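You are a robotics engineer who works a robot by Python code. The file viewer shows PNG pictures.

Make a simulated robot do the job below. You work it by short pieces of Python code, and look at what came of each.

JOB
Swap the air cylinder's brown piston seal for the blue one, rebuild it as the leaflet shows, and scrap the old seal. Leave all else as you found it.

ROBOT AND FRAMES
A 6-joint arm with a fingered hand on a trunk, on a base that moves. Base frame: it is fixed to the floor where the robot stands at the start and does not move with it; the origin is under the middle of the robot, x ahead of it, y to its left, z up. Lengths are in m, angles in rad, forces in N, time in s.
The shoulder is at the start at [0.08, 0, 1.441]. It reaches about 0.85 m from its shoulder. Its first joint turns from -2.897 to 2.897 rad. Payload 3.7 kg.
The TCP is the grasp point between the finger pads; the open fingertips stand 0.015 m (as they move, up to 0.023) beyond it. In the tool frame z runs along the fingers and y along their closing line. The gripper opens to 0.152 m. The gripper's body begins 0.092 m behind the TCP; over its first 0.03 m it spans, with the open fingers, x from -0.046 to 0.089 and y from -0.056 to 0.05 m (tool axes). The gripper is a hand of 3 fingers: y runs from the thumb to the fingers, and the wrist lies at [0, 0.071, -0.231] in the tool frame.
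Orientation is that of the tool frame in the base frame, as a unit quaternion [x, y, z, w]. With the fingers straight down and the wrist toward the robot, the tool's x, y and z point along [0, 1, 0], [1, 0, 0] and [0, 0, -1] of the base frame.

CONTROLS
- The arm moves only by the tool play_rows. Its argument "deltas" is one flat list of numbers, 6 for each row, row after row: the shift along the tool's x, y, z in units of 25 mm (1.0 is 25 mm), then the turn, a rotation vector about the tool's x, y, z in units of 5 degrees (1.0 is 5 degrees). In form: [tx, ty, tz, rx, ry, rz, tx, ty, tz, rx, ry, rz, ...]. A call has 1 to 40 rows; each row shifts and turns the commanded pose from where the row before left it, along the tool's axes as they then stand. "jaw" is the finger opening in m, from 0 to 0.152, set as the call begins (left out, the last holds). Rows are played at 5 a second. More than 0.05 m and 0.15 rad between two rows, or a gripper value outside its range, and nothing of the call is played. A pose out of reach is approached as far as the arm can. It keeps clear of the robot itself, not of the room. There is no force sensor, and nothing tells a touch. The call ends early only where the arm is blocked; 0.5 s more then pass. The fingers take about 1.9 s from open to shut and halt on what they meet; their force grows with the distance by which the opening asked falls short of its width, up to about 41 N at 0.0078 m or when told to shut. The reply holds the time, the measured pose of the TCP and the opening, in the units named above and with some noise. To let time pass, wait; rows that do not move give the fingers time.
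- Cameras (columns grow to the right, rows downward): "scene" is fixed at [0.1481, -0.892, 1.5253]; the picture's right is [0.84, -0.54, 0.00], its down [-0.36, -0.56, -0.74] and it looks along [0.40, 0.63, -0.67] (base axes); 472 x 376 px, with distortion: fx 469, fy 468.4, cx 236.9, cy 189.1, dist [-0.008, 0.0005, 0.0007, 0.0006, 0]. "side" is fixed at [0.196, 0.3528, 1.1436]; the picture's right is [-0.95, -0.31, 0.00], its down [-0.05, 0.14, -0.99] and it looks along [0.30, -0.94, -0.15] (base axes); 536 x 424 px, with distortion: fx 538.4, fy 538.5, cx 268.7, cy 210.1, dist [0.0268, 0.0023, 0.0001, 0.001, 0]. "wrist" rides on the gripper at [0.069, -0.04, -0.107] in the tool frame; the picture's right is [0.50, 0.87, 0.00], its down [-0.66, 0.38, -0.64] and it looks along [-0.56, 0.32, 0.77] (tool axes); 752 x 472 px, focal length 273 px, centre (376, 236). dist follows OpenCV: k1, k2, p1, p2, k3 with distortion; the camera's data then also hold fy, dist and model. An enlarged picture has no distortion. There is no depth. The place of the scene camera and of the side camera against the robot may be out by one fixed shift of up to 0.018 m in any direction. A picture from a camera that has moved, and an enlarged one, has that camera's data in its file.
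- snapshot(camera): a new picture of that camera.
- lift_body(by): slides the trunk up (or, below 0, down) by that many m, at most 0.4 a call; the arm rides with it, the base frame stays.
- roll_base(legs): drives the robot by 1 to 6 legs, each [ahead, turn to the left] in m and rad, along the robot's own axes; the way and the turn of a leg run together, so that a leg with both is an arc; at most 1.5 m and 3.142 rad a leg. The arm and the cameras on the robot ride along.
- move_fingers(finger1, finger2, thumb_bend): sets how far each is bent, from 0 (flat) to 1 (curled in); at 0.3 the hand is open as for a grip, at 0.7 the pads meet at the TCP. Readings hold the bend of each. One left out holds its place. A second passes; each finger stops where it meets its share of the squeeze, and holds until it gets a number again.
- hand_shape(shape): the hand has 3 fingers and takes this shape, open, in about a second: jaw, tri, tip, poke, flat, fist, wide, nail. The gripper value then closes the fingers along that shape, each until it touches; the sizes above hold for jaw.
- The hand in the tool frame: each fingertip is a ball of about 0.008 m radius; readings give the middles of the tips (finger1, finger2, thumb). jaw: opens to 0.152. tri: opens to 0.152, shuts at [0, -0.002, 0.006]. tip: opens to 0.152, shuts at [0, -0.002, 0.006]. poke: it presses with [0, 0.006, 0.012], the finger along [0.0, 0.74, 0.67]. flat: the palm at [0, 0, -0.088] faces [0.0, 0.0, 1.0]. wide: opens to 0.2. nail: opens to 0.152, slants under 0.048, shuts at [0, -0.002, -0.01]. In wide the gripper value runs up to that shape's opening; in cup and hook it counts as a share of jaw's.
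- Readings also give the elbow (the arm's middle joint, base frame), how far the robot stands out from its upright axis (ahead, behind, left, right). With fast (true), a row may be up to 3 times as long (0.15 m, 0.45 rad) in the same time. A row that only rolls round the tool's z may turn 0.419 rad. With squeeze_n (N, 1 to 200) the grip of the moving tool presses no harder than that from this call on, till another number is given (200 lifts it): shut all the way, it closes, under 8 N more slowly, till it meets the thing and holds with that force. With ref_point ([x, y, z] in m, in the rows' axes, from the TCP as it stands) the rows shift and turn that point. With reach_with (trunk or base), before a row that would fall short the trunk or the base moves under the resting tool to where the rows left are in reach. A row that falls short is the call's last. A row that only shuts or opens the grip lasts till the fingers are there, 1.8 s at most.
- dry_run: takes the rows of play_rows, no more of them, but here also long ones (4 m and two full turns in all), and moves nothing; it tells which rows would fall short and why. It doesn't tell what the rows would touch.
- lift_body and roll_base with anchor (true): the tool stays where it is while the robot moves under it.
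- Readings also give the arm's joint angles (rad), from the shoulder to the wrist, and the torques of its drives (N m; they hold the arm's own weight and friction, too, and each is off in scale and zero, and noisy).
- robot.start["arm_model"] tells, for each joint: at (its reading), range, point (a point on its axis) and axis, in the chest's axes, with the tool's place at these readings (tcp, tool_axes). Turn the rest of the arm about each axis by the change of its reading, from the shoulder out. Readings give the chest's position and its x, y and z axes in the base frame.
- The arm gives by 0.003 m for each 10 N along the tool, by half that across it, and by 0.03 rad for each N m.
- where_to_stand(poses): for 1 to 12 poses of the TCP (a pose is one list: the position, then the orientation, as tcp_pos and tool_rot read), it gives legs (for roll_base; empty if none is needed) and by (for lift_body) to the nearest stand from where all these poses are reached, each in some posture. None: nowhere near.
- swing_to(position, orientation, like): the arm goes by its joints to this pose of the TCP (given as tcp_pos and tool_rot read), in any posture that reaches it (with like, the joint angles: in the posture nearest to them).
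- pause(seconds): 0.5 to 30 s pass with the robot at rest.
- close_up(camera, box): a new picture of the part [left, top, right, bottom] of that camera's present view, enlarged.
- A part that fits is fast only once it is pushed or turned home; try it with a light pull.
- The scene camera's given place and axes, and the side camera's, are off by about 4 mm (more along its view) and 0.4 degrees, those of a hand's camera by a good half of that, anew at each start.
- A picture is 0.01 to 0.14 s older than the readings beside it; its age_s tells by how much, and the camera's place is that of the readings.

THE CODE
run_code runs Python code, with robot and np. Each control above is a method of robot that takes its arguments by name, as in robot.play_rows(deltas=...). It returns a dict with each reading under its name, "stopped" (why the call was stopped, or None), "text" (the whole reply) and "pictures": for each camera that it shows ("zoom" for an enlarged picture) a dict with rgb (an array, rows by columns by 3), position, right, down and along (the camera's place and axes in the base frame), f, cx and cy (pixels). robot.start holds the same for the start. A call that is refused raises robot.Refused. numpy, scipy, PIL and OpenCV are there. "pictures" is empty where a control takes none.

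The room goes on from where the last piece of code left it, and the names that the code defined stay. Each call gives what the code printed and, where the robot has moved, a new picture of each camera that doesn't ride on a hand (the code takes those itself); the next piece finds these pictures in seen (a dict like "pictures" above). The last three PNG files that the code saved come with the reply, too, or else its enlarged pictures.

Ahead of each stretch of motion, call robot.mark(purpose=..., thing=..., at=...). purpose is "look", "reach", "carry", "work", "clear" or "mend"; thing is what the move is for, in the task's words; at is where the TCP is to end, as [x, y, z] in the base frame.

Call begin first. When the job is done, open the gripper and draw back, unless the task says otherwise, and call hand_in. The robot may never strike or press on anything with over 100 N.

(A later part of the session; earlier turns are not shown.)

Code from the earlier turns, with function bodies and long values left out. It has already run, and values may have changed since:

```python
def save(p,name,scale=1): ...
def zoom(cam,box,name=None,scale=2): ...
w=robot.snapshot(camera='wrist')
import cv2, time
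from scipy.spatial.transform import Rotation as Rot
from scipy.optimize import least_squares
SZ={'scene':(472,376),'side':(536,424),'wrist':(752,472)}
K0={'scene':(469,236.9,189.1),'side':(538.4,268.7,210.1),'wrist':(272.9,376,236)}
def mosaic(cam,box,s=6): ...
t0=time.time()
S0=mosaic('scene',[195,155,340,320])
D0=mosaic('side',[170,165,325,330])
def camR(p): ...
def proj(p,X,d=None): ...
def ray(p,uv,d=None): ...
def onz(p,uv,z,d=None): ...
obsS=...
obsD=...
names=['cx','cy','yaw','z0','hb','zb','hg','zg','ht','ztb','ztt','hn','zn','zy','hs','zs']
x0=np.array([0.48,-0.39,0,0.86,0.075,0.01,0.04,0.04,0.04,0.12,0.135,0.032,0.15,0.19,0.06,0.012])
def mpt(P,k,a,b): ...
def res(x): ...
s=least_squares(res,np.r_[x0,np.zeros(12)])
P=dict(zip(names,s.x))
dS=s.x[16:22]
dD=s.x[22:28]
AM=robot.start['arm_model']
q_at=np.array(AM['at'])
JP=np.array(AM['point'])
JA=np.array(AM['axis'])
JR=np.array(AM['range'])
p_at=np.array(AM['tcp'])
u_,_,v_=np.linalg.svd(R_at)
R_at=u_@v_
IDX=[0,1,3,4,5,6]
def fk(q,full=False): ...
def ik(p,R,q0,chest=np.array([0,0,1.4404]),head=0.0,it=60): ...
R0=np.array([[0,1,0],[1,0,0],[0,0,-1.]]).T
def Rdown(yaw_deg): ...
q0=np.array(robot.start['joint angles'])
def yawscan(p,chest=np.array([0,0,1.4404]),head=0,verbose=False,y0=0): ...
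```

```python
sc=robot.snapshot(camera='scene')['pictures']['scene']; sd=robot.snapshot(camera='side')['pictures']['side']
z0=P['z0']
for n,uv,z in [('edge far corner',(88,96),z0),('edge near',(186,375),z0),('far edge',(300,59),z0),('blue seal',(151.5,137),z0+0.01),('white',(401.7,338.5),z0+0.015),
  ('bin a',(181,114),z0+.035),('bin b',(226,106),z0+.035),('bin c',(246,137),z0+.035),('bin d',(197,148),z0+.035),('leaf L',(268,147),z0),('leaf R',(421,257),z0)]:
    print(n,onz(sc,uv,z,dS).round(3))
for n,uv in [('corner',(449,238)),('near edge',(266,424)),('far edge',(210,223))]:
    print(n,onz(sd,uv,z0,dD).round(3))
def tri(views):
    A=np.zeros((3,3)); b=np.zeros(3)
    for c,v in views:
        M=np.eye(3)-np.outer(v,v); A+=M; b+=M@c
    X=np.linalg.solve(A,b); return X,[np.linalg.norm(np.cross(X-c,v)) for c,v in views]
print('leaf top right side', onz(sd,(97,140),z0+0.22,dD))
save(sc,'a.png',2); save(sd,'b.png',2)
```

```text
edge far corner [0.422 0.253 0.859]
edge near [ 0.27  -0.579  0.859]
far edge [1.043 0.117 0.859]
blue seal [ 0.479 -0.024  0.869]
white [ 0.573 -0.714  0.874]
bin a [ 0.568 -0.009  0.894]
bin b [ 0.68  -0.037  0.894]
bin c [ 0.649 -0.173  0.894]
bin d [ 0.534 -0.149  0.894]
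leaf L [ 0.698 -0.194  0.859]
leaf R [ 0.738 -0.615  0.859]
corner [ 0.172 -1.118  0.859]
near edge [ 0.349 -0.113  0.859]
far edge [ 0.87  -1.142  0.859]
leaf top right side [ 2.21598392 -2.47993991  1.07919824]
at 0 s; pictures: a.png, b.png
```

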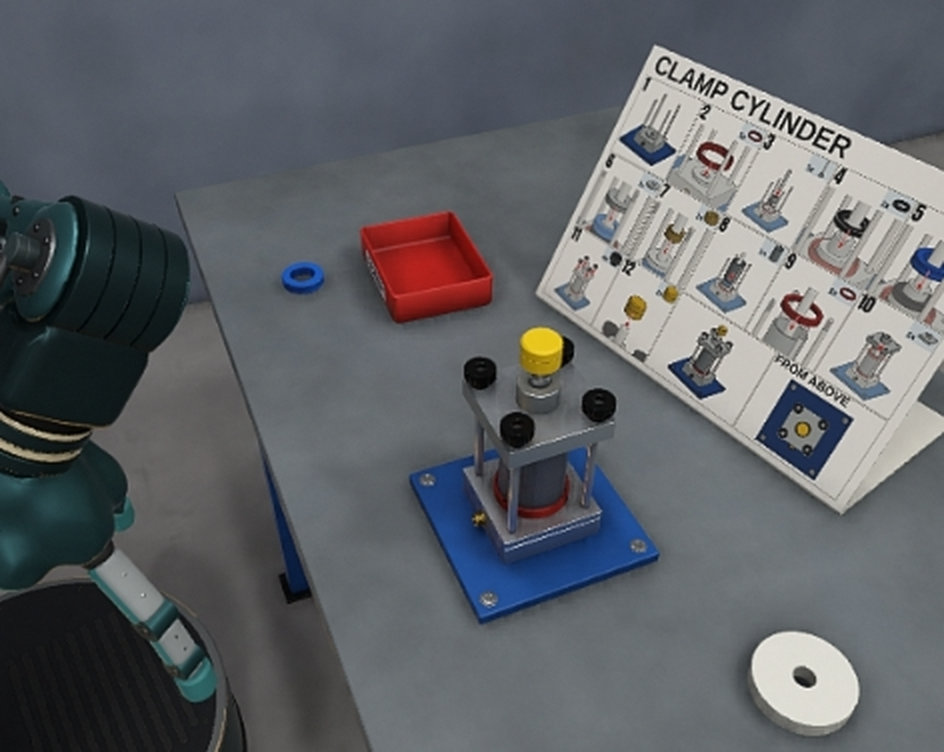

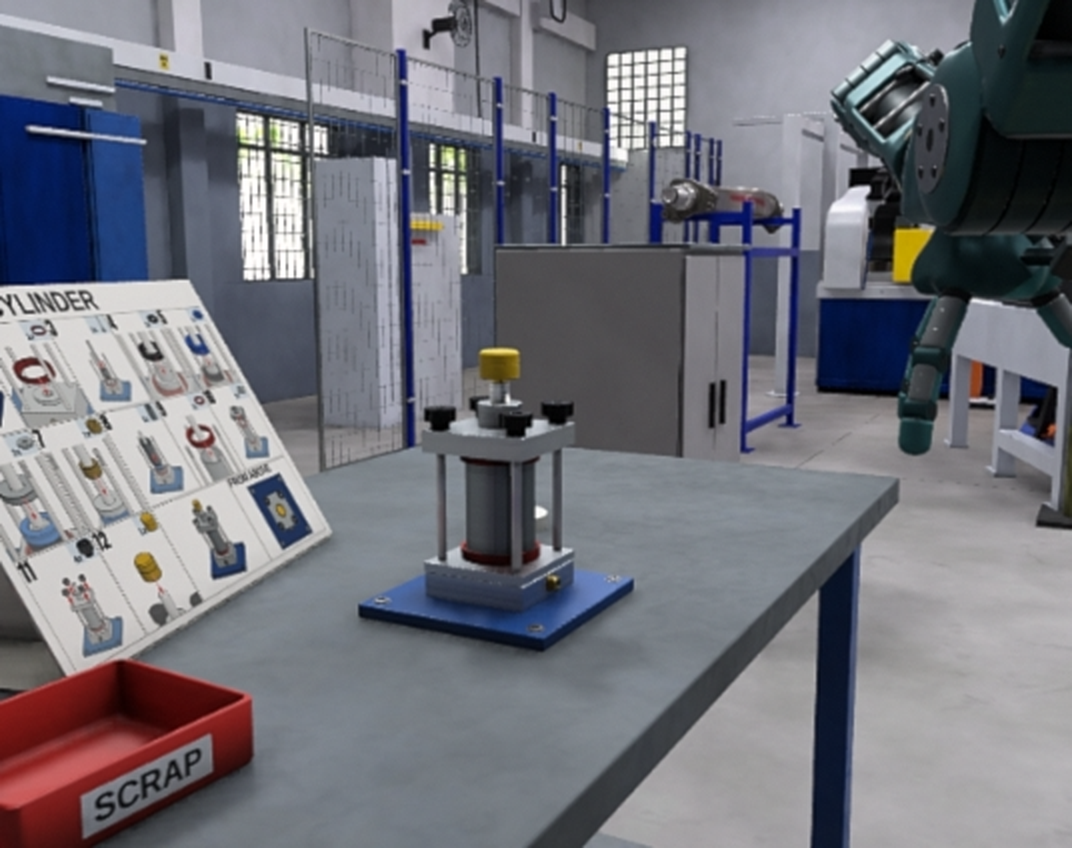

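```python
print(fk(q0))
rng=np.random.default_rng(0)
def allik(p,R,n=25,chest=np.zeros(3),head=0):
    sols=[]
    for i in range(n):
        q=rng.uniform(JR[:,0],JR[:,1]); q[0]*=0.3
        q,e=ik(p,R,q,chest,head)
        if e<1e-4 and not any(np.abs(q-s).max()<0.05 for s in sols): sols.append(q)
    return sols
for s_ in allik([0.08+0.45,0,-0.42],Rdown(180)): print(s_.round(2))
def yrange(p,q,y0,chest=np.zeros(3),head=0,step=10):
    out={}
    for sg in(1,-1):
        qq=q.copy()
        for y in range(y0,y0+sg*400,sg*step):
            qn,e=ik(p,Rdown(y),qq,chest,head,it=15)
            if e>1e-3 or np.abs(qn-qq).max()>0.9: break
            qq=qn; out[y]=qn
    return out
t0=time.time()
qs=np.array([0,0.3,0,1.6,0,-0.8,0.])
for dz in(-0.2,-0.3,-0.4,-0.5,-0.58):
    row=[]
    for d in(0.3,0.4,0.45,0.5,0.55,0.6):
        p=[0.08+d,0,dz]
        q,e=ik(p,Rdown(180),qs,np.zeros(3))
        if e>1e-3: row.append(None); continue
        o=yrange(p,q,180); row.append((min(o),max(o)))
    print(dz,row)
print(time.time()-t0)
```

```text
(array([ 0.13563927, -0.48109826, -0.42284521]), array([[ 8.94933329e-04,  9.99999491e-01,  4.66801361e-04],
       [ 9.99996734e-01, -8.93813116e-04, -2.39447651e-03],
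       [-2.39405806e-03,  4.68942733e-04, -9.99997024e-01]]))
-0.2 [None, None, None, None, None, None]
-0.3 [None, None, None, None, None, None]
-0.4 [None, None, None, None, None, None]
-0.5 [None, None, None, None, None, None]
-0.58 [None, None, None, None, None, None]
0.958306074142456
at 0 s; pictures: none, as the robot has not moved
```

```python
t0=time.time()
def qguess(y): 
    return np.array([0,0.3,0,1.4,-0.6*np.sin(np.radians(y)),-1.2,-np.radians(y)])
for dz in(-0.2,-0.3,-0.4,-0.5,-0.58,-0.65):
    for d in(0.25,0.3,0.35,0.4,0.45,0.5,0.55,0.6):
        p=[0.08+d,0,dz]; s=''
        for y in range(-180,181,10):
            q,e=ik(p,Rdown(y),qguess(y),np.zeros(3),it=25)
            s+='#' if e<1e-3 else '.'
        print(dz,'%.2f'%d,s)
print(time.time()-t0)
```

```text
-0.2 0.25 .....................................
-0.2 0.30 .....................................
-0.2 0.35 .....................................
-0.2 0.40 .....................................
-0.2 0.45 .....................................
-0.2 0.50 ..#...............................#..
-0.2 0.55 ..#####.......................#####..
-0.2 0.60 .#########.................#########.
-0.3 0.25 .....................................
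-0.3 0.30 .....................................
-0.3 0.35 .....................................
-0.3 0.40 ..#...............................#..
-0.3 0.45 ..####.........................####..
-0.3 0.50 ..######.....................######..
-0.3 0.55 .#########.................#########.
-0.3 0.60 .########...................########.
-0.4 0.25 ..####.........................####..
-0.4 0.30 .#####.........................#####.
-0.4 0.35 .######.......................######.
-0.4 0.40 .#######.....................#######.
-0.4 0.45 .########...................########.
-0.4 0.50 .#########.................#########.
-0.4 0.55 .###########.............###########.
-0.4 0.60 .#######.....................#######.
-0.5 0.25 .########...................########.
-0.5 0.30 .########...................########.
-0.5 0.35 .#########.................#########.
-0.5 0.40 .##########...............##########.
-0.5 0.45 .###########.............###########.
-0.5 0.50 .############...........############.
-0.5 0.55 .########...................########.
-0.5 0.60 .###.............................###.
-0.58 0.25 .##########...............##########.
-0.58 0.30 .###########.............###########.
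-0.58 0.35 .############...........############.
-0.58 0.40 .##############.......##############.
-0.58 0.45 .############...........############.
-0.58 0.50 .########...................########.
-0.58 0.55 .###.............................###.
-0.58 0.60 .....................................
-0.65 0.25 .##############.......##############.
-0.65 0.30 .#################.#################.
-0.65 0.35 .###################################.
-0.65 0.40 .############...........############.
-0.65 0.45 .#######.....................#######.
-0.65 0.50 .##...............................##.
-0.65 0.55 .....................................
-0.65 0.60 .....................................
21.035375833511353
at 0 s; pictures: none, as the robot has not moved
```

```python
print(w.keys()); print(w['text'])
for i in range(4):
    w=robot.snapshot(camera='wrist'); print(w.get('tcp_pos'),w.get('tool_rot'),w.get('fingertips'),w['pictures']['wrist']['position'],w['pictures']['wrist']['along'])
HS=mosaic('scene',[0,90,130,376],s=4); save(HS,'a.png')
HD=mosaic('side',[405,10,536,240],s=4); save(HD,'b.png')
```

```text
dict_keys(['stopped', 'text', 'taken', 'pictures'])
taken
None None None [ 0.0987 -0.4115  1.1238] [ 0.3222 -0.5583 -0.7645]
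None None None [ 0.0987 -0.4115  1.1238] [ 0.3222 -0.5583 -0.7645]
None None None [ 0.0987 -0.4115  1.1238] [ 0.3222 -0.5583 -0.7645]
None None None [ 0.0987 -0.4115  1.1238] [ 0.3222 -0.5583 -0.7645]
at 0 s; pictures: a.png, b.png
```

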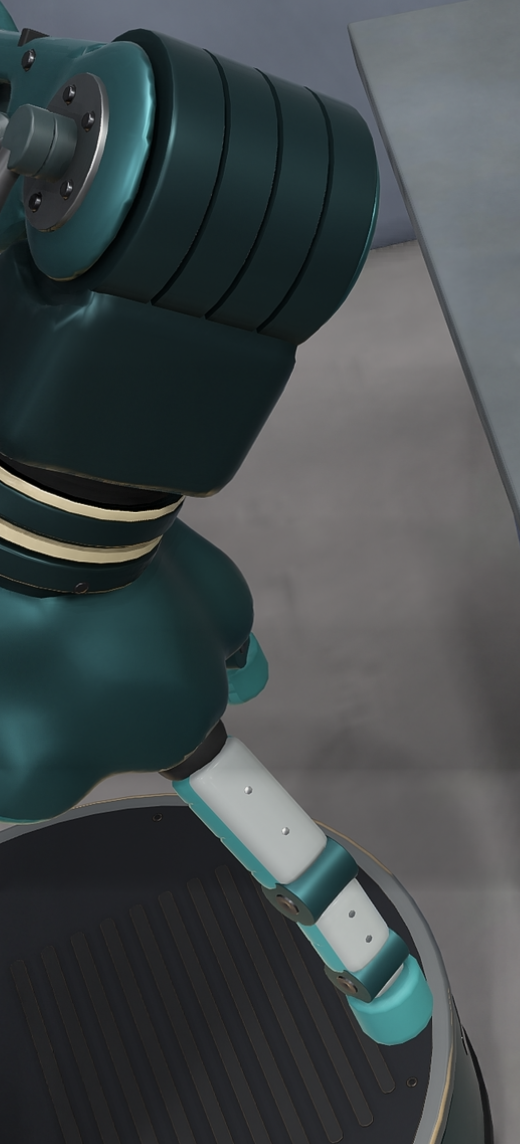

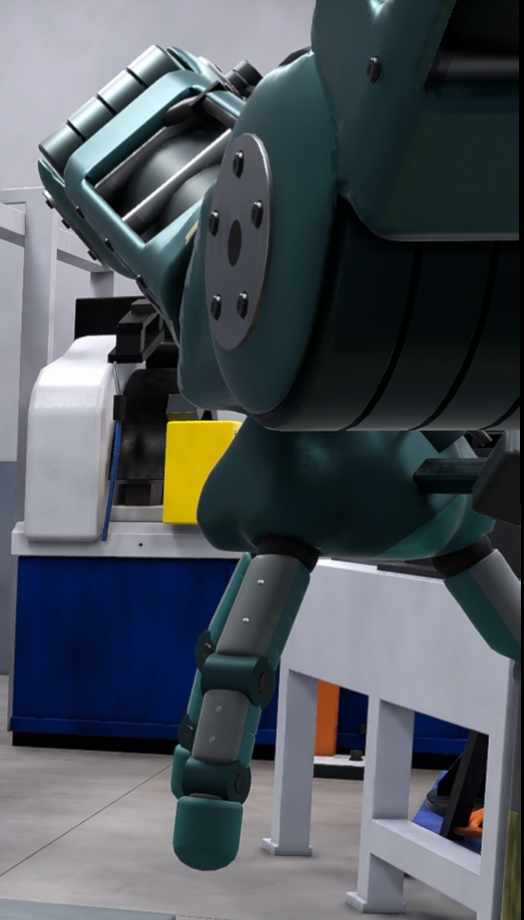

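```python
W0=mosaic('wrist',[480,145,752,415],s=4); save(W0,'a.png')
print({k:v for k,v in W0.items() if k!='rgb'})
for a,b in((-1,-1),(-1,1),(1,1),(1,-1)): print(a,b,proj(W0,mpt(P,'s',a,b)).round(0),proj(W0,mpt(P,'bt',a,b)).round(0))
print(proj(W0,[0.573,-0.714,0.874]))
st=robot.start
Rt=Rot.from_quat(st['tool_rot']).as_matrix(); tips=np.array(st['tcp_pos'])+np.array(st['fingertips'])@Rt.T
print(proj(HS,tips,dS).round(0),proj(HD,tips,dD).round(0))
```

```text
{'position': array([ 0.0987, -0.4115,  1.1238]), 'right': array([ 0.8656,  0.5007, -0.0009]), 'down': array([ 0.3834, -0.6615,  0.6447]), 'along': array([ 0.3222, -0.5583, -0.7645]), 'f': 1091.6, 'cx': -416, 'cy': 364, 'age_s': 0.033, 'cam': 'wrist'}
-1 -1 [[244. 460.]] [[181. 457.]]
-1 1 [[757. 166.]] [[791.  95.]]
1 1 [[901. 422.]] [[954. 412.]]
1 -1 [[436. 631.]] [[412. 653.]]
[[136.10477962 834.29069223]]
[[ 243.  674.]
 [ 397.  993.]
 [ -97. 1010.]] [[198. 873.]
 [191. 811.]
 [569. 858.]]
at 0 s; pictures: a.png
```

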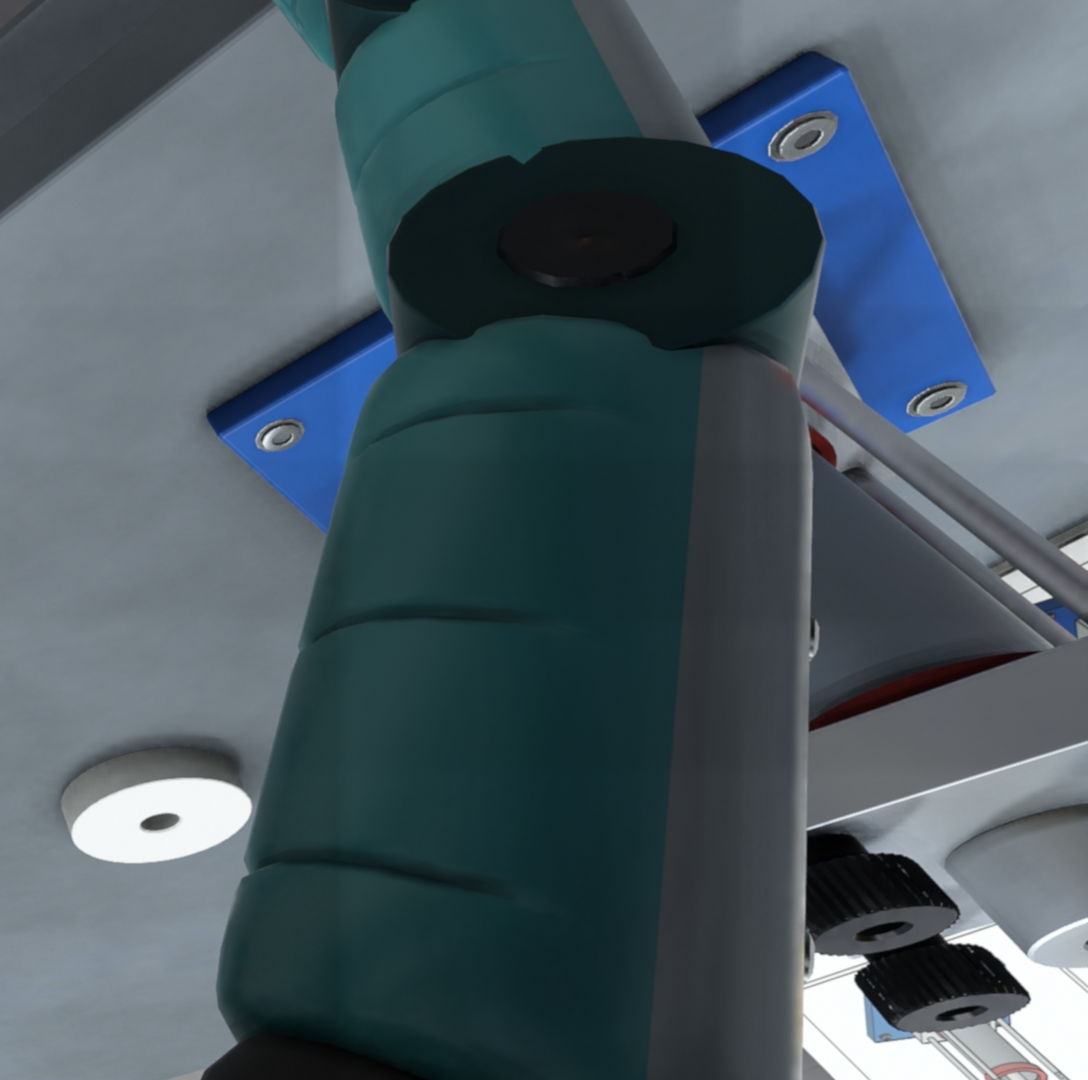

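```python
obsW=[('s',-1,-1,280,435),('s',-1,1,803,135),('s',1,1,937,400),('bt',-1,-1,219,434),('bt',-1,1,849,68),('bt',1,1,995,392),('bb',-1,-1,206,412),('bb',-1,1,810,51),('n',-1,-1,884,930),('n',1,-1,960,1013)]
WH=mosaic('scene',[365,308,440,372]); 
def res2(x):
    P=dict(zip(names,x)); dS=x[16:22].copy(); dD=x[22:28].copy(); dW=x[28:34]; sh=x[34:37]; r=[]
    r+=list(dS[:3]/0.003)+list(dS[3:]/0.005)+list(dD[:3]/0.003)+list(dD[3:]/0.005)+list(dW[:3]/0.0015)+list(dW[3:]/0.003)+list(sh/0.012)
    dS[:3]+=sh; dD[:3]+=sh
    for p,obs,d in((S0,obsS,dS),(D0,obsD,dD),(W0,obsW,dW)):
        for k,a,b,u,v in obs: r+=list((proj(p,mpt(P,k,a,b),d)[0]-[u,v])/1.5)
    r+=list((proj(HD,tips[0],dD)[0]-[207,845])/6)+list((proj(HS,tips[1],dS)[0]-[400,1020])/10)
    return np.array(r)
s=least_squares(res2,np.r_[[P[n] for n in names],np.zeros(21)]); print({k:float(v) for k,v in zip(names,s.x.round(4))}); print(s.x[16:].round(4)); print((s.fun[-24:]).round(1))
P=dict(zip(names,s.x)); dS=s.x[16:22].copy(); dD=s.x[22:28].copy(); dS[:3]+=s.x[34:37]; dD[:3]+=s.x[34:37]; dW=s.x[28:34]
z0=P['z0']
print('white',tri([ray(W0,(160,822),dW),ray(sc,(401.7,338.5),dS)]))
for n,uv,z in [('edge far corner',(88,96),z0),('edge near',(186,375),z0),('blue seal',(151.5,137),z0+0.012),
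  ('bin a',(181,114),z0+.035),('bin b',(226,106),z0+.035),('bin c',(246,137),z0+.035),('bin d',(197,148),z0+.035),('leaf L',(268,147),z0),('leaf R',(421,257),z0)]:
    print(n,onz(sc,uv,z,dS).round(3))
print('bin c',tri([ray(sc,(246,137),dS),ray(sd,(61,330),dD)]),'bin d',tri([ray(sc,(197,148),dS),ray(sd,(125,348),dD)]))
```

```text
{'cx': 0.4977, 'cy': -0.4534, 'yaw': -0.1793, 'z0': 0.8538, 'hb': 0.0841, 'zb': 0.0104, 'hg': 0.0458, 'zg': 0.041, 'ht': 0.0457, 'ztb': 0.1322, 'ztt': 0.1496, 'hn': 0.0349, 'zn': 0.1681, 'zy': 0.2117, 'hs': 0.0709, 'zs': 0.0128}
[-0.0001 -0.0003 -0.0024 -0.0068 -0.0045 -0.006   0.0004  0.0011  0.002
 -0.0002 -0.0032 -0.002  -0.0019 -0.0001 -0.0013 -0.0001  0.0012  0.0029
  0.0052  0.0129 -0.005 ]
[ 0.9  0.8  2.   1.5  1.   0.5 -0.1  0.2 -2.2 -1.3 -0.4  0.3 -0.7  0.5
  0.1 -1.7 -0.6  0.1  0.1 -0.6  1.   1.2 -0.5  0.5]
white (array([ 0.57680025, -0.70238175,  0.86923628]), [np.float64(0.0004891097482725103), np.float64(0.0004891097482724823)])
edge far corner [0.428 0.264 0.854]
edge near [ 0.275 -0.567  0.854]
blue seal [ 0.484 -0.015  0.866]
bin a [0.574 0.003 0.889]
bin b [ 0.686 -0.026  0.889]
bin c [ 0.654 -0.162  0.889]
bin d [ 0.539 -0.137  0.889]
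leaf L [ 0.703 -0.183  0.854]
leaf R [ 0.742 -0.604  0.854]
bin c (array([ 0.64892461, -0.16772918,  0.89270143]), [np.float64(0.0016800504066990106), np.float64(0.0016800504066991375)]) bin d (array([ 0.53786841, -0.14094874,  0.89225861]), [np.float64(0.0004925087946923625), np.float64(0.0004925087946923546)])
at 0 s; pictures: 058_zoom.png, 059_zoom.png, 060_zoom.png
```

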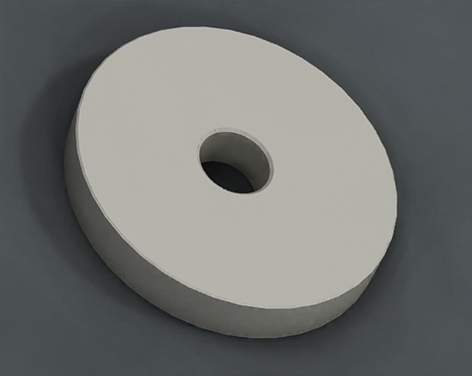

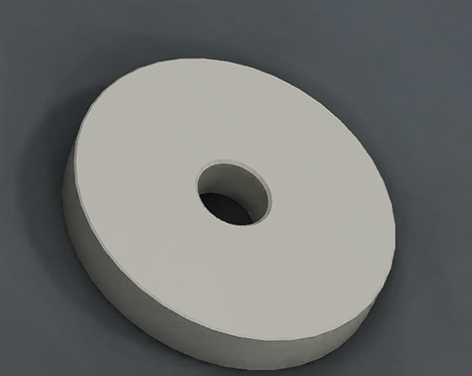

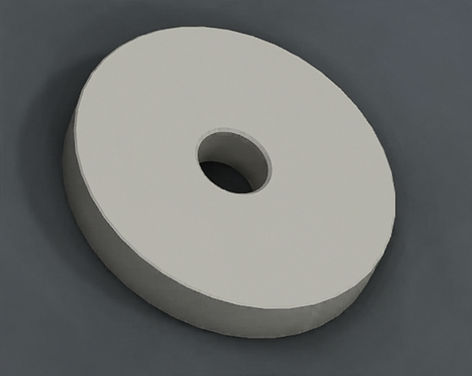

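```python
C=np.array([P['cx'],P['cy']]); YAW=P['yaw']
def loc(u,v): 
    c,s=np.cos(YAW),np.sin(YAW); return C+np.array([u*c-v*s,u*s+v*c])
def Rtilt(yaw,tilt,az=30):
    # lean the hand's body toward tool azimuth az (30 = finger1)
    a=np.radians(az); e=np.array([np.cos(a),np.sin(a),0]); ax=np.cross(e,[0,0,1.])
    return Rdown(yaw)@Rot.from_rotvec(ax*np.radians(tilt)).as_matrix()
print(Rtilt(120,20)[:,2])
def scan(p,base,head,zc,tilt=0,ys=range(40,185,5)):
    ok=[]
    for y in ys:
        sh=np.array(base)+0.08*np.array([np.cos(head),np.sin(head)]); rho=np.degrees(np.arctan2(p[1]-sh[1],p[0]-sh[0]))
        g=qguess(y); g[0]=-(np.radians(rho)-head)
        q,e=ik(p,Rtilt(y+rho,tilt),g,np.r_[base,zc],head,it=25)
        if e<1e-3: ok.append(int(y+rho))
    return (ok[0],ok[-1]) if ok else None
for base in ([0.021,-0.371],[-0.02,-0.40]):
    head=np.radians(-10)
    print('base',base)
    for a,b in((-1,-1),(1,-1),(1,1),(-1,1)): print(' nut',a,b,scan(np.r_[loc(a*.035,b*.035),1.028],base,head,1.475),'rod dir',round(np.degrees(np.arctan2(-b,-a)+YAW)))
    for n,p,t in [('cyl',[*C,0.98],0),('cyl',[*C,1.1],0),('cyl',[*C,1.2],0),('stand',[.577,-.702,1.03],0),('stand',[.577,-.702,1.18],0),('standT',[.577,-.702,0.9],20),('standT',[.577,-.702,1.07],20),('seal',[.484,-.015,.87],20),('bin',[.59,-.10,.89],20)]:
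        print(' ',n,p[2],[scan(p,base,head,zc,t) for zc in(1.475,1.42,1.36)])
```

```text
[ 3.42020143e-01 -7.39844172e-17 -9.39692621e-01]
base [0.021, -0.371]
 nut -1 -1 (84, 154) rod dir 35
 nut 1 -1 (75, 155) rod dir 125
 nut 1 1 (84, 164) rod dir -145
 nut -1 1 (95, 165) rod dir -55
  cyl 0.98 [(70, 160), (85, 160), (105, 160)]
  cyl 1.1 [(105, 160), (130, 155), None]
  cyl 1.2 [None, None, None]
  stand 1.03 [(66, 136), (51, 136), (41, 136)]
  stand 1.18 [(36, 136), (56, 136), (71, 131)]
  standT 0.9 [(76, 131), (56, 131), (41, 136)]
  standT 1.07 [(31, 136), (26, 136), (41, 141)]
  seal 0.87 [(148, 208), (128, 208), (108, 208)]
  bin 0.89 [(140, 195), (120, 195), (105, 195)]
base [-0.02, -0.4]
 nut -1 -1 (85, 160) rod dir 35
 nut 1 -1 (70, 160) rod dir 125
 nut 1 1 (73, 168) rod dir -145
 nut -1 1 (95, 170) rod dir -55
  cyl 0.98 [(69, 164), (84, 164), (99, 164)]
  cyl 1.1 [(99, 164), (119, 159), None]
  cyl 1.2 [(149, 159), None, None]
  stand 1.03 [(85, 140), (70, 140), (60, 140)]
  stand 1.18 [(55, 140), (55, 140), (55, 135)]
  standT 0.9 [(95, 130), (70, 135), (55, 135)]
  standT 1.07 [(45, 140), (40, 140), (35, 145)]
  seal 0.87 [(183, 198), (148, 208), (133, 208)]
  bin 0.89 [None, (150, 195), (130, 195)]
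at 0 s; pictures: none, as the robot has not moved
```

```python
for base in ([-0.077,-0.354],[-0.10,-0.35],[-0.06,-0.30]):
    head=np.radians(-10)
    print('base',base)
    for a,b in((-1,-1),(1,-1),(1,1),(-1,1)): print(' nut',a,b,[scan(np.r_[loc(a*.035,b*.035),1.028],base,head,zc,ys=range(30,180,2)) for zc in (1.478,1.44)],'rod dir',round(np.degrees(np.arctan2(-b,-a)+YAW))%120)
    for n,p,t in [('cyl',[*C,0.98],0),('cyl',[*C,1.1],0),('cyl',[*C,1.2],0),('tab',[.42,-.27,.87],0),('tab',[.52,-.27,.87],0),('tab',[.38,-.62,.87],0)]:
        print(' ',n,p,[scan(p,base,head,zc,t) for zc in(1.475,1.42)])
```

```text
base [-0.077, -0.354]
 nut -1 -1 [(63, 157), (75, 155)] rod dir 35
 nut 1 -1 [(58, 158), (44, 158)] rod dir 5
 nut 1 1 [(65, 165), (51, 165)] rod dir 95
 nut -1 1 [(72, 166), (84, 164)] rod dir 65
  cyl [np.float64(0.49774045096945246), np.float64(-0.4534342533609595), 0.98] [(45, 160), (60, 160)]
  cyl [np.float64(0.49774045096945246), np.float64(-0.4534342533609595), 1.1] [(80, 160), (95, 160)]
  cyl [np.float64(0.49774045096945246), np.float64(-0.4534342533609595), 1.2] [(105, 155), (130, 155)]
  tab [0.42, -0.27, 0.87] [(63, 188), (58, 183)]
  tab [0.52, -0.27, 0.87] [(150, 185), (115, 180)]
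  tab [0.38, -0.62, 0.87] [(41, 141), (6, 136)]
base [-0.1, -0.35]
 nut -1 -1 [(56, 158), (68, 158)] rod dir 35
 nut 1 -1 [(76, 158), (66, 158)] rod dir 5
 nut 1 1 [(85, 165), (73, 165)] rod dir 95
 nut -1 1 [(62, 166), (76, 166)] rod dir 65
  cyl [np.float64(0.49774045096945246), np.float64(-0.4534342533609595), 0.98] [(70, 160), (45, 160)]
  cyl [np.float64(0.49774045096945246), np.float64(-0.4534342533609595), 1.1] [(70, 160), (85, 160)]
  cyl [np.float64(0.49774045096945246), np.float64(-0.4534342533609595), 1.2] [(100, 155), (110, 155)]
  tab [0.42, -0.27, 0.87] [(87, 187), (52, 182)]
  tab [0.52, -0.27, 0.87] [(184, 184), (134, 184)]
  tab [0.38, -0.62, 0.87] [(62, 142), (27, 137)]
base [-0.06, -0.3]
 nut -1 -1 [(57, 151), (69, 149)] rod dir 35
 nut 1 -1 [(50, 152), (38, 152)] rod dir 5
 nut 1 1 [(51, 159), (37, 159)] rod dir 95
 nut -1 1 [(67, 159), (79, 157)] rod dir 65
  cyl [np.float64(0.49774045096945246), np.float64(-0.4534342533609595), 0.98] [(33, 153), (53, 153)]
  cyl [np.float64(0.49774045096945246), np.float64(-0.4534342533609595), 1.1] [(73, 153), (88, 153)]
  cyl [np.float64(0.49774045096945246), np.float64(-0.4534342533609595), 1.2] [(103, 148), (128, 148)]
  tab [0.42, -0.27, 0.87] [(46, 181), (66, 176)]
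  tab [0.52, -0.27, 0.87] [(120, 180), (90, 175)]
  tab [0.38, -0.62, 0.87] [(49, 134), (19, 129)]
at 0 s; pictures: none, as the robot has not moved
```

```python
from scipy.spatial.transform import Slerp
class St: pass
S=St(); S.r=robot.start; S.p=np.array(robot.start['tcp_pos']); S.R=Rot.from_quat(robot.start['tool_rot']).as_matrix(); S.log=[]
def meas(r=None):
    r=r or S.r; return np.array(r['tcp_pos']),Rot.from_quat(r['tool_rot']).as_matrix()
def yawof(R): return np.degrees(np.arctan2(R[1,1],R[0,1]))
def tipsW(r=None):
    r=r or S.r; p,R=meas(r); return p+np.array(r['fingertips'])@R.T
def show(r=None):
    r=r or S.r; p,R=meas(r)
    print('t',r['time_s'],'tcp',p.round(4),'yaw %.1f'%yawof(R),'err mm',((p-S.p)*1000).round(1),'deg',np.degrees(Rot.from_matrix(R@S.R.T).as_rotvec()).round(2),'w',r['gripper_width'],'bend',r['bend'],'chest z',r['chest position'][2],'stop',r['stopped'])
def rows_from(poses,p=None,R=None):
    p=S.p.copy() if p is None else p; R=S.R.copy() if R is None else R; out=[]
    for pn,Rn in poses:
        t=R.T@(pn-p); rv=Rot.from_matrix(R.T@Rn).as_rotvec()
        out+=list(t/0.025)+list(np.degrees(rv)/5); p,R=pn,Rn
    return [float(round(v,5)) for v in out]
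def sample(dense,v=0.04,w=0.13,ramp=True,vend=None):
    # dense: list of (p,R); resample to rows with soft start and end
    Pn=np.array([d[0] for d in dense]); Rs=Rot.from_matrix(np.array([d[1] for d in dense]))
    dl=np.linalg.norm(np.diff(Pn,axis=0),axis=1)/v; dr=(Rs[:-1].inv()*Rs[1:]).magnitude()/w
    ds=np.maximum(np.maximum(dl,dr),1e-9); s=np.r_[0,np.cumsum(ds)]; L=s[-1]
    if ramp and L>1.5:
        n=int(np.ceil(L+1.3)); wts=np.ones(n); wts[0]=0.45; wts[-1]=0.3
        if n>3: wts[-2]=0.75
        while L/wts.sum()>1.0: wts=np.insert(wts,1,1.0)
    else: wts=np.ones(max(1,int(np.ceil(L))))
    ss=np.minimum(np.cumsum(wts)/wts.sum()*L,L); sl=Slerp(s,Rs)
    return [(np.array([np.interp(a,s,Pn[:,k]) for k in range(3)]),sl(a).as_matrix()) for a in ss]
def densify(wps,blend=0.03):
    # wps: list of (p,R[,blend]); straight legs from the commanded pose with rounded corners
    W=[(S.p,S.R,0)]+[(np.array(w[0],float),w[1],w[2] if len(w)>2 else blend) for w in wps]
    def lerp(a,b,t): return (a[0]+(b[0]-a[0])*t, a[1]@Rot.from_rotvec(Rot.from_matrix(a[1].T@b[1]).as_rotvec()*t).as_matrix())
    out=[W[0][:2]]; cur=W[0]
    for i in range(1,len(W)):
        if i<len(W)-1 and W[i][2]>0:
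            la=np.linalg.norm(W[i][0]-W[i-1][0]); lb=np.linalg.norm(W[i+1][0]-W[i][0])
            ta=min(W[i][2]/max(la,1e-6),0.5); tb=min(W[i][2]/max(lb,1e-6),0.5)
            A=lerp(W[i],W[i-1],ta); B=lerp(W[i],W[i+1],tb)
            out+=[lerp(cur,A,t) for t in np.linspace(0,1,9)[1:]]
            out+=[lerp(lerp(A,W[i],t),lerp(W[i],B,t),t) for t in np.linspace(0,1,11)[1:]]; cur=B
        else:
            out+=[lerp(cur,W[i],t) for t in np.linspace(0,1,9)[1:]]; cur=W[i]
    return out
def chest_now(r=None):
    r=r or S.r; ax=np.array(r['chest axes']); return np.array(r['chest position']),np.arctan2(ax[0][1],ax[0][0])
def check(poses,dz=0,verbose=False):
    ch,hd=chest_now(); ch=ch+[0,0,dz]; q=np.array(S.r['joint angles']); bad=[]; qs=[]
    for i,(p,R) in enumerate(poses):
        qn,e=ik(p,R,q,ch,hd,it=25)
        if e>5e-4: bad.append((i,round(e,4)))
        q=qn; qs.append(q)
        if verbose: print(i,p.round(3),round(yawof(R)),q.round(2))
    return bad,np.array(qs)
def play(poses,**kw):
    for i in range(0,len(poses),40):
        part=poses[i:i+40]
        r=robot.play_rows(deltas=rows_from(part),**kw); kw.pop('jaw',None)
        S.r=r; S.p,S.R=part[-1][0].copy(),part[-1][1].copy(); S.log.append((S.p.copy(),S.R.copy(),{k:v for k,v in r.items() if k!='pictures'}))
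        if r['stopped']: print('STOPPED',r['stopped']); print(r['text']); break
    return r
def polar(p1,yaw1,zfun=None,n=40):
    ch,hd=chest_now(); sh=ch[:2]+0.08*np.array([np.cos(hd),np.sin(hd)])
    a0=np.arctan2(*(S.p[:2]-sh)[::-1]); a1=np.arctan2(*(np.array(p1[:2])-sh)[::-1]); r0=np.linalg.norm(S.p[:2]-sh); r1=np.linalg.norm(p1[:2]-sh)
    y0=yawof(S.R); out=[(S.p,S.R)]
    for t in np.linspace(0,1,n)[1:]:
        k=zfun(t) if zfun else t
        a=a0+(a1-a0)*t; rr=r0+(r1-r0)*t
        rel=(y0-np.degrees(a0))+((yaw1-np.degrees(a1))-(y0-np.degrees(a0)))*k
        out.append((np.r_[sh+rr*np.array([np.cos(a),np.sin(a)]),S.p[2]+(p1[2]-S.p[2])*k],Rdown(rel+np.degrees(a))))
    return out
pl=sample(polar(np.array([0.575,0.08,1.115]),140,lambda t:1-(1-t)**3),v=0.045,w=0.14)
print(len(pl),check(pl,verbose=True)[0])
print(robot.dry_run(deltas=rows_from(pl))['text'])
```

```text
0 [ 0.147 -0.48   1.021] 4 [ 1.29  0.66  0.    1.27 -0.75 -1.98 -1.65]
1 [ 0.174 -0.476  1.031] 11 [ 1.23  0.65  0.    1.32 -0.76 -1.97 -1.74]
2 [ 0.202 -0.47   1.04 ] 19 [ 1.17  0.65  0.    1.37 -0.76 -1.95 -1.82]
3 [ 0.23  -0.462  1.049] 27 [ 1.11  0.64  0.    1.41 -0.76 -1.93 -1.9 ]
4 [ 0.26  -0.452  1.058] 35 [ 1.05  0.64  0.    1.46 -0.75 -1.92 -1.98]
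5 [ 0.29  -0.44   1.066] 43 [ 0.98  0.64  0.    1.49 -0.74 -1.9  -2.05]
6 [ 0.321 -0.424  1.073] 50 [ 0.91  0.64  0.    1.53 -0.72 -1.89 -2.12]
7 [ 0.353 -0.406  1.081] 58 [ 0.84  0.64  0.    1.55 -0.7  -1.88 -2.18]
8 [ 0.385 -0.383  1.087] 66 [ 0.76  0.64  0.    1.58 -0.68 -1.87 -2.24]
9 [ 0.417 -0.357  1.094] 74 [ 0.68  0.64  0.    1.6  -0.67 -1.86 -2.29]
10 [ 0.448 -0.326  1.099] 81 [ 0.59  0.65  0.    1.62 -0.65 -1.85 -2.33]
11 [ 0.476 -0.293  1.103] 89 [ 0.51  0.65  0.    1.63 -0.63 -1.85 -2.37]
12 [ 0.501 -0.257  1.107] 95 [ 0.42  0.65  0.    1.64 -0.62 -1.84 -2.4 ]
13 [ 0.523 -0.22   1.109] 102 [ 0.34  0.66  0.    1.64 -0.61 -1.84 -2.42]
14 [ 0.542 -0.18   1.112] 108 [ 0.25  0.66  0.    1.65 -0.6  -1.83 -2.43]
15 [ 0.557 -0.139  1.113] 114 [ 0.16  0.66  0.    1.65 -0.59 -1.83 -2.44]
16 [ 0.568 -0.096  1.114] 119 [ 0.08  0.67  0.    1.65 -0.59 -1.83 -2.45]
17 [ 0.576 -0.053  1.115] 124 [-0.01  0.67  0.    1.64 -0.58 -1.83 -2.46]
18 [ 0.579 -0.01   1.115] 130 [-0.1   0.67  0.    1.64 -0.58 -1.82 -2.46]
19 [0.579 0.034 1.115] 135 [-0.19  0.67  0.    1.63 -0.58 -1.82 -2.46]
20 [0.577 0.067 1.115] 138 [-0.25  0.68  0.    1.63 -0.58 -1.82 -2.46]
21 [0.575 0.08  1.115] 140 [-0.28  0.68  0.    1.63 -0.58 -1.82 -2.45]
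22 []
every row is in reach
fingertips at the last pose, as now bent (base frame): [[0.497, 0.051, 1.109], [0.59, 0.163, 1.109], [0.64, 0.026, 1.109]]
at 0 s; pictures: scene, side
```

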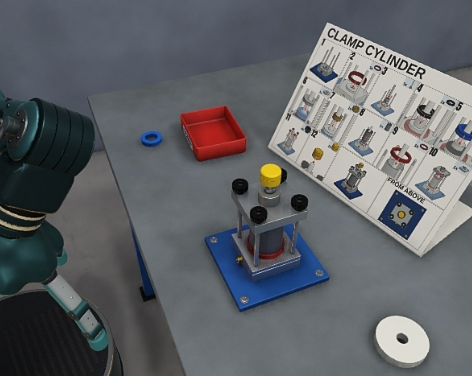

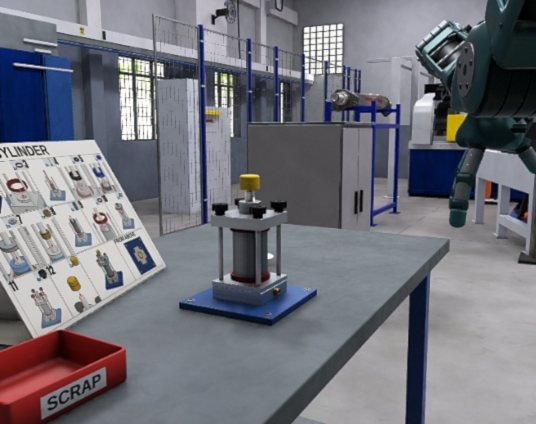

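```python
def resync(r):
    S.r=r; S.p,S.R=meas(r)
robot.mark(purpose='reach',thing='yellow rod cap of the air cylinder',at=[0.498,-0.453,1.15])
r=robot.lift_body(by=0.037); resync(r); show()
pl=sample(polar(np.array([0.575,0.08,1.15]),140,lambda t:1-(1-t)**3),v=0.045,w=0.14)
print(check(pl)[0])
play(pl,jaw=0.055); show(); print(S.r['text'])
```

```text
t 1.1 tcp [ 0.1361 -0.4814  1.0547] yaw 0.0 err mm [0. 0. 0.] deg [0. 0. 0.] w 0.152 bend [0.3, 0.3, 0.3] chest z 1.4774 stop None
[]
t 6.0 tcp [0.5744 0.081  1.1514] yaw 140.1 err mm [-0.6  1.   1.4] deg [-0.15  0.06  0.05] w 0.0555 bend [0.56, 0.56, 0.55] chest z 1.4774 stop None
time_s: 6.0
tcp_pos: [0.5744, 0.081, 1.1514]
tool_rot: [-0.423, 0.906, -0.001, -0.001]
gripper_width: 0.0555
shape: jaw
bend: [0.56, 0.56, 0.55]
fingertips: [[0.0307, 0.0178, 0.005], [-0.0314, 0.0178, 0.0054], [-0.0004, -0.0362, 0.0061]]
joint angles: [-0.283, 0.672, 0.0, 1.628, -0.586, -1.817, -2.452]
joint torques: [0.96, 15.03, -0.26, 4.74, -0.26, 0.45, 0.14]
elbow: [0.3067, 0.067, 1.2299]
joints allow a turn about the tool's z of: [0.524, -0.698]
trunk travel left (down, up): [-0.838, 0.002]
robot x, y, heading: [-0.0015, -0.0012, -0.0]
stands out: [0.639, 0.268, 0.304, 0.304]
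chest position: [0.0008, 0.0004, 1.4774]
chest axes: [[1.0, 0.0, 0.0], [0.0, 1.0, 0.0], [0.0, 0.0, 1.0]]
at 6 s; pictures: scene, side
```

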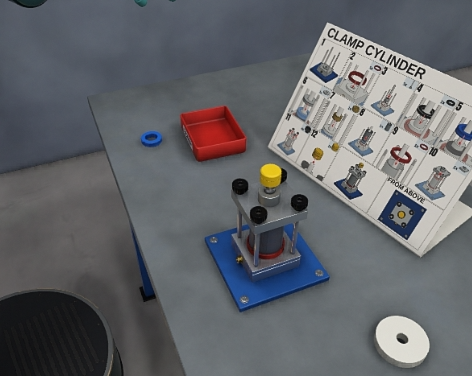

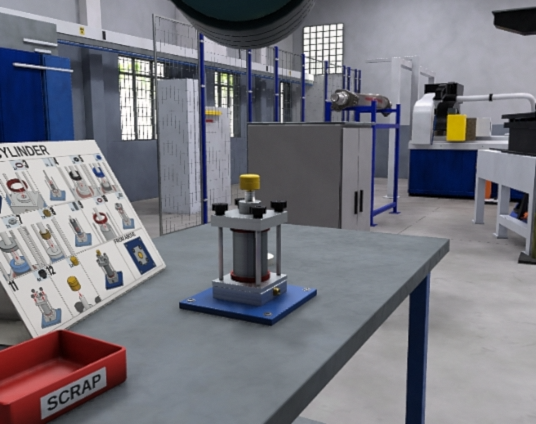

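```python
W1=mosaic('wrist',[0,0,752,472],s=2); save(W1,'a.png'); W1r=S.r
r=robot.roll_base(legs=[[0,float(np.radians(-102.6))],[0.343,0],[0,float(np.radians(82.6))]]); resync(r); show(); print(r['text'])
```

```text
t 16.1 tcp [ 0.5038 -0.4407  1.1504] yaw 121.6 err mm [0. 0. 0.] deg [0. 0. 0.] w 0.0555 bend [0.56, 0.56, 0.55] chest z 1.4785 stop None
time_s: 16.1
tcp_pos: [0.5038, -0.4407, 1.1504]
tool_rot: [-0.272, 0.962, -0.002, -0.001]
gripper_width: 0.0555
shape: jaw
bend: [0.56, 0.56, 0.55]
fingertips: [[0.0307, 0.0178, 0.005], [-0.0314, 0.0178, 0.0054], [-0.0004, -0.0362, 0.0061]]
joint angles: [-0.281, 0.672, 0.0, 1.627, -0.586, -1.815, -2.45]
joint torques: [0.36, 15.45, -0.14, 4.7, -0.23, 0.53, 0.1]
elbow: [0.2517, -0.3662, 1.2342]
trunk travel left (down, up): [-0.838, 0.002]
robot x, y, heading: [-0.0671, -0.3365, -0.324]
stands out: [0.64, 0.268, 0.304, 0.304]
chest position: [-0.0656, -0.3354, 1.4785]
chest axes: [[0.9488, -0.3158, -0.0001], [0.3158, 0.9488, 0.0002], [0.0, -0.0002, 1.0]]
at 16 s; pictures: scene, side, a.png
```

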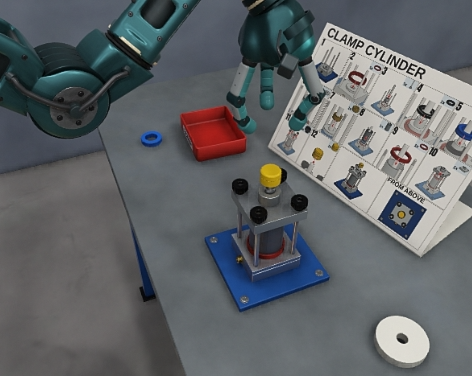

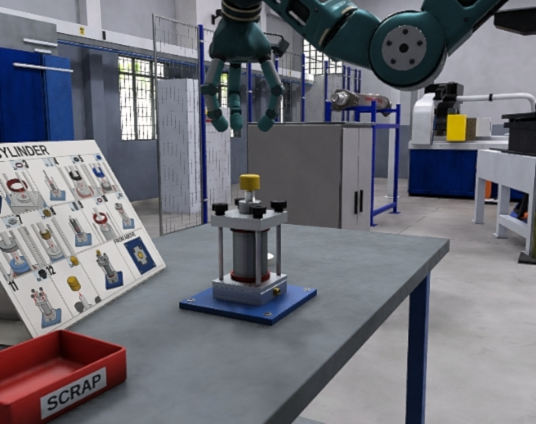

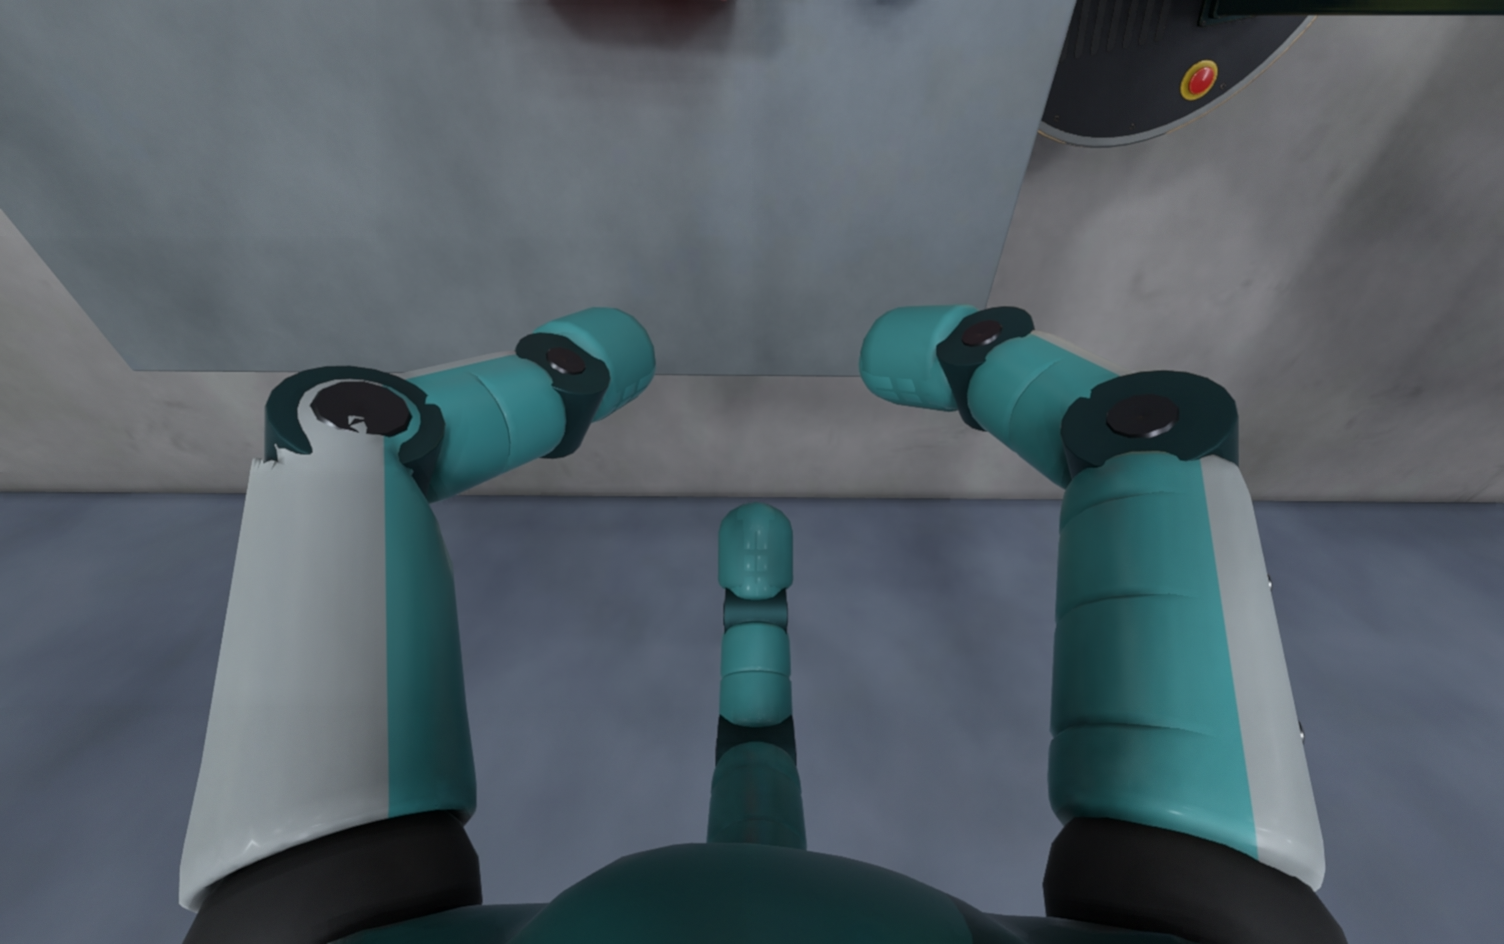

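```python
W2=mosaic('wrist',[220,0,540,330],s=3); save(W2,'a.png'); W2r=S.r
S2=mosaic('scene',[215,0,335,200]); save(S2,'b.png')
D2=mosaic('side',[190,0,305,225]); save(D2,'c.png')
tips2=tipsW()
print(tips2.round(4)); print(proj(W2,tips2).round(0),proj(S2,tips2,dS).round(0),proj(D2,tips2,dD).round(0))
print({k:v for k,v in W2.items() if k!='rgb'})
```

```text
[[ 0.4683 -0.4416  1.1454]
 [ 0.5212 -0.4091  1.1448]
 [ 0.5231 -0.4714  1.1444]]
[[680. 541.]
 [473. 790.]
 [268. 538.]] [[222. 769.]
 [324. 641.]
 [488. 762.]] [[446. 753.]
 [209. 756.]
 [290. 758.]]
{'position': array([ 0.468 , -0.5094,  1.2562]), 'right': array([-8.790e-01,  4.769e-01,  8.000e-04]), 'down': array([0.3667, 0.6748, 0.6404]), 'along': array([ 0.3049,  0.5632, -0.768 ]), 'f': 818.6999999999999, 'cx': 468, 'cy': 708, 'age_s': 0.032, 'cam': 'wrist'}
at 16 s; pictures: a.png, b.png, c.png
```

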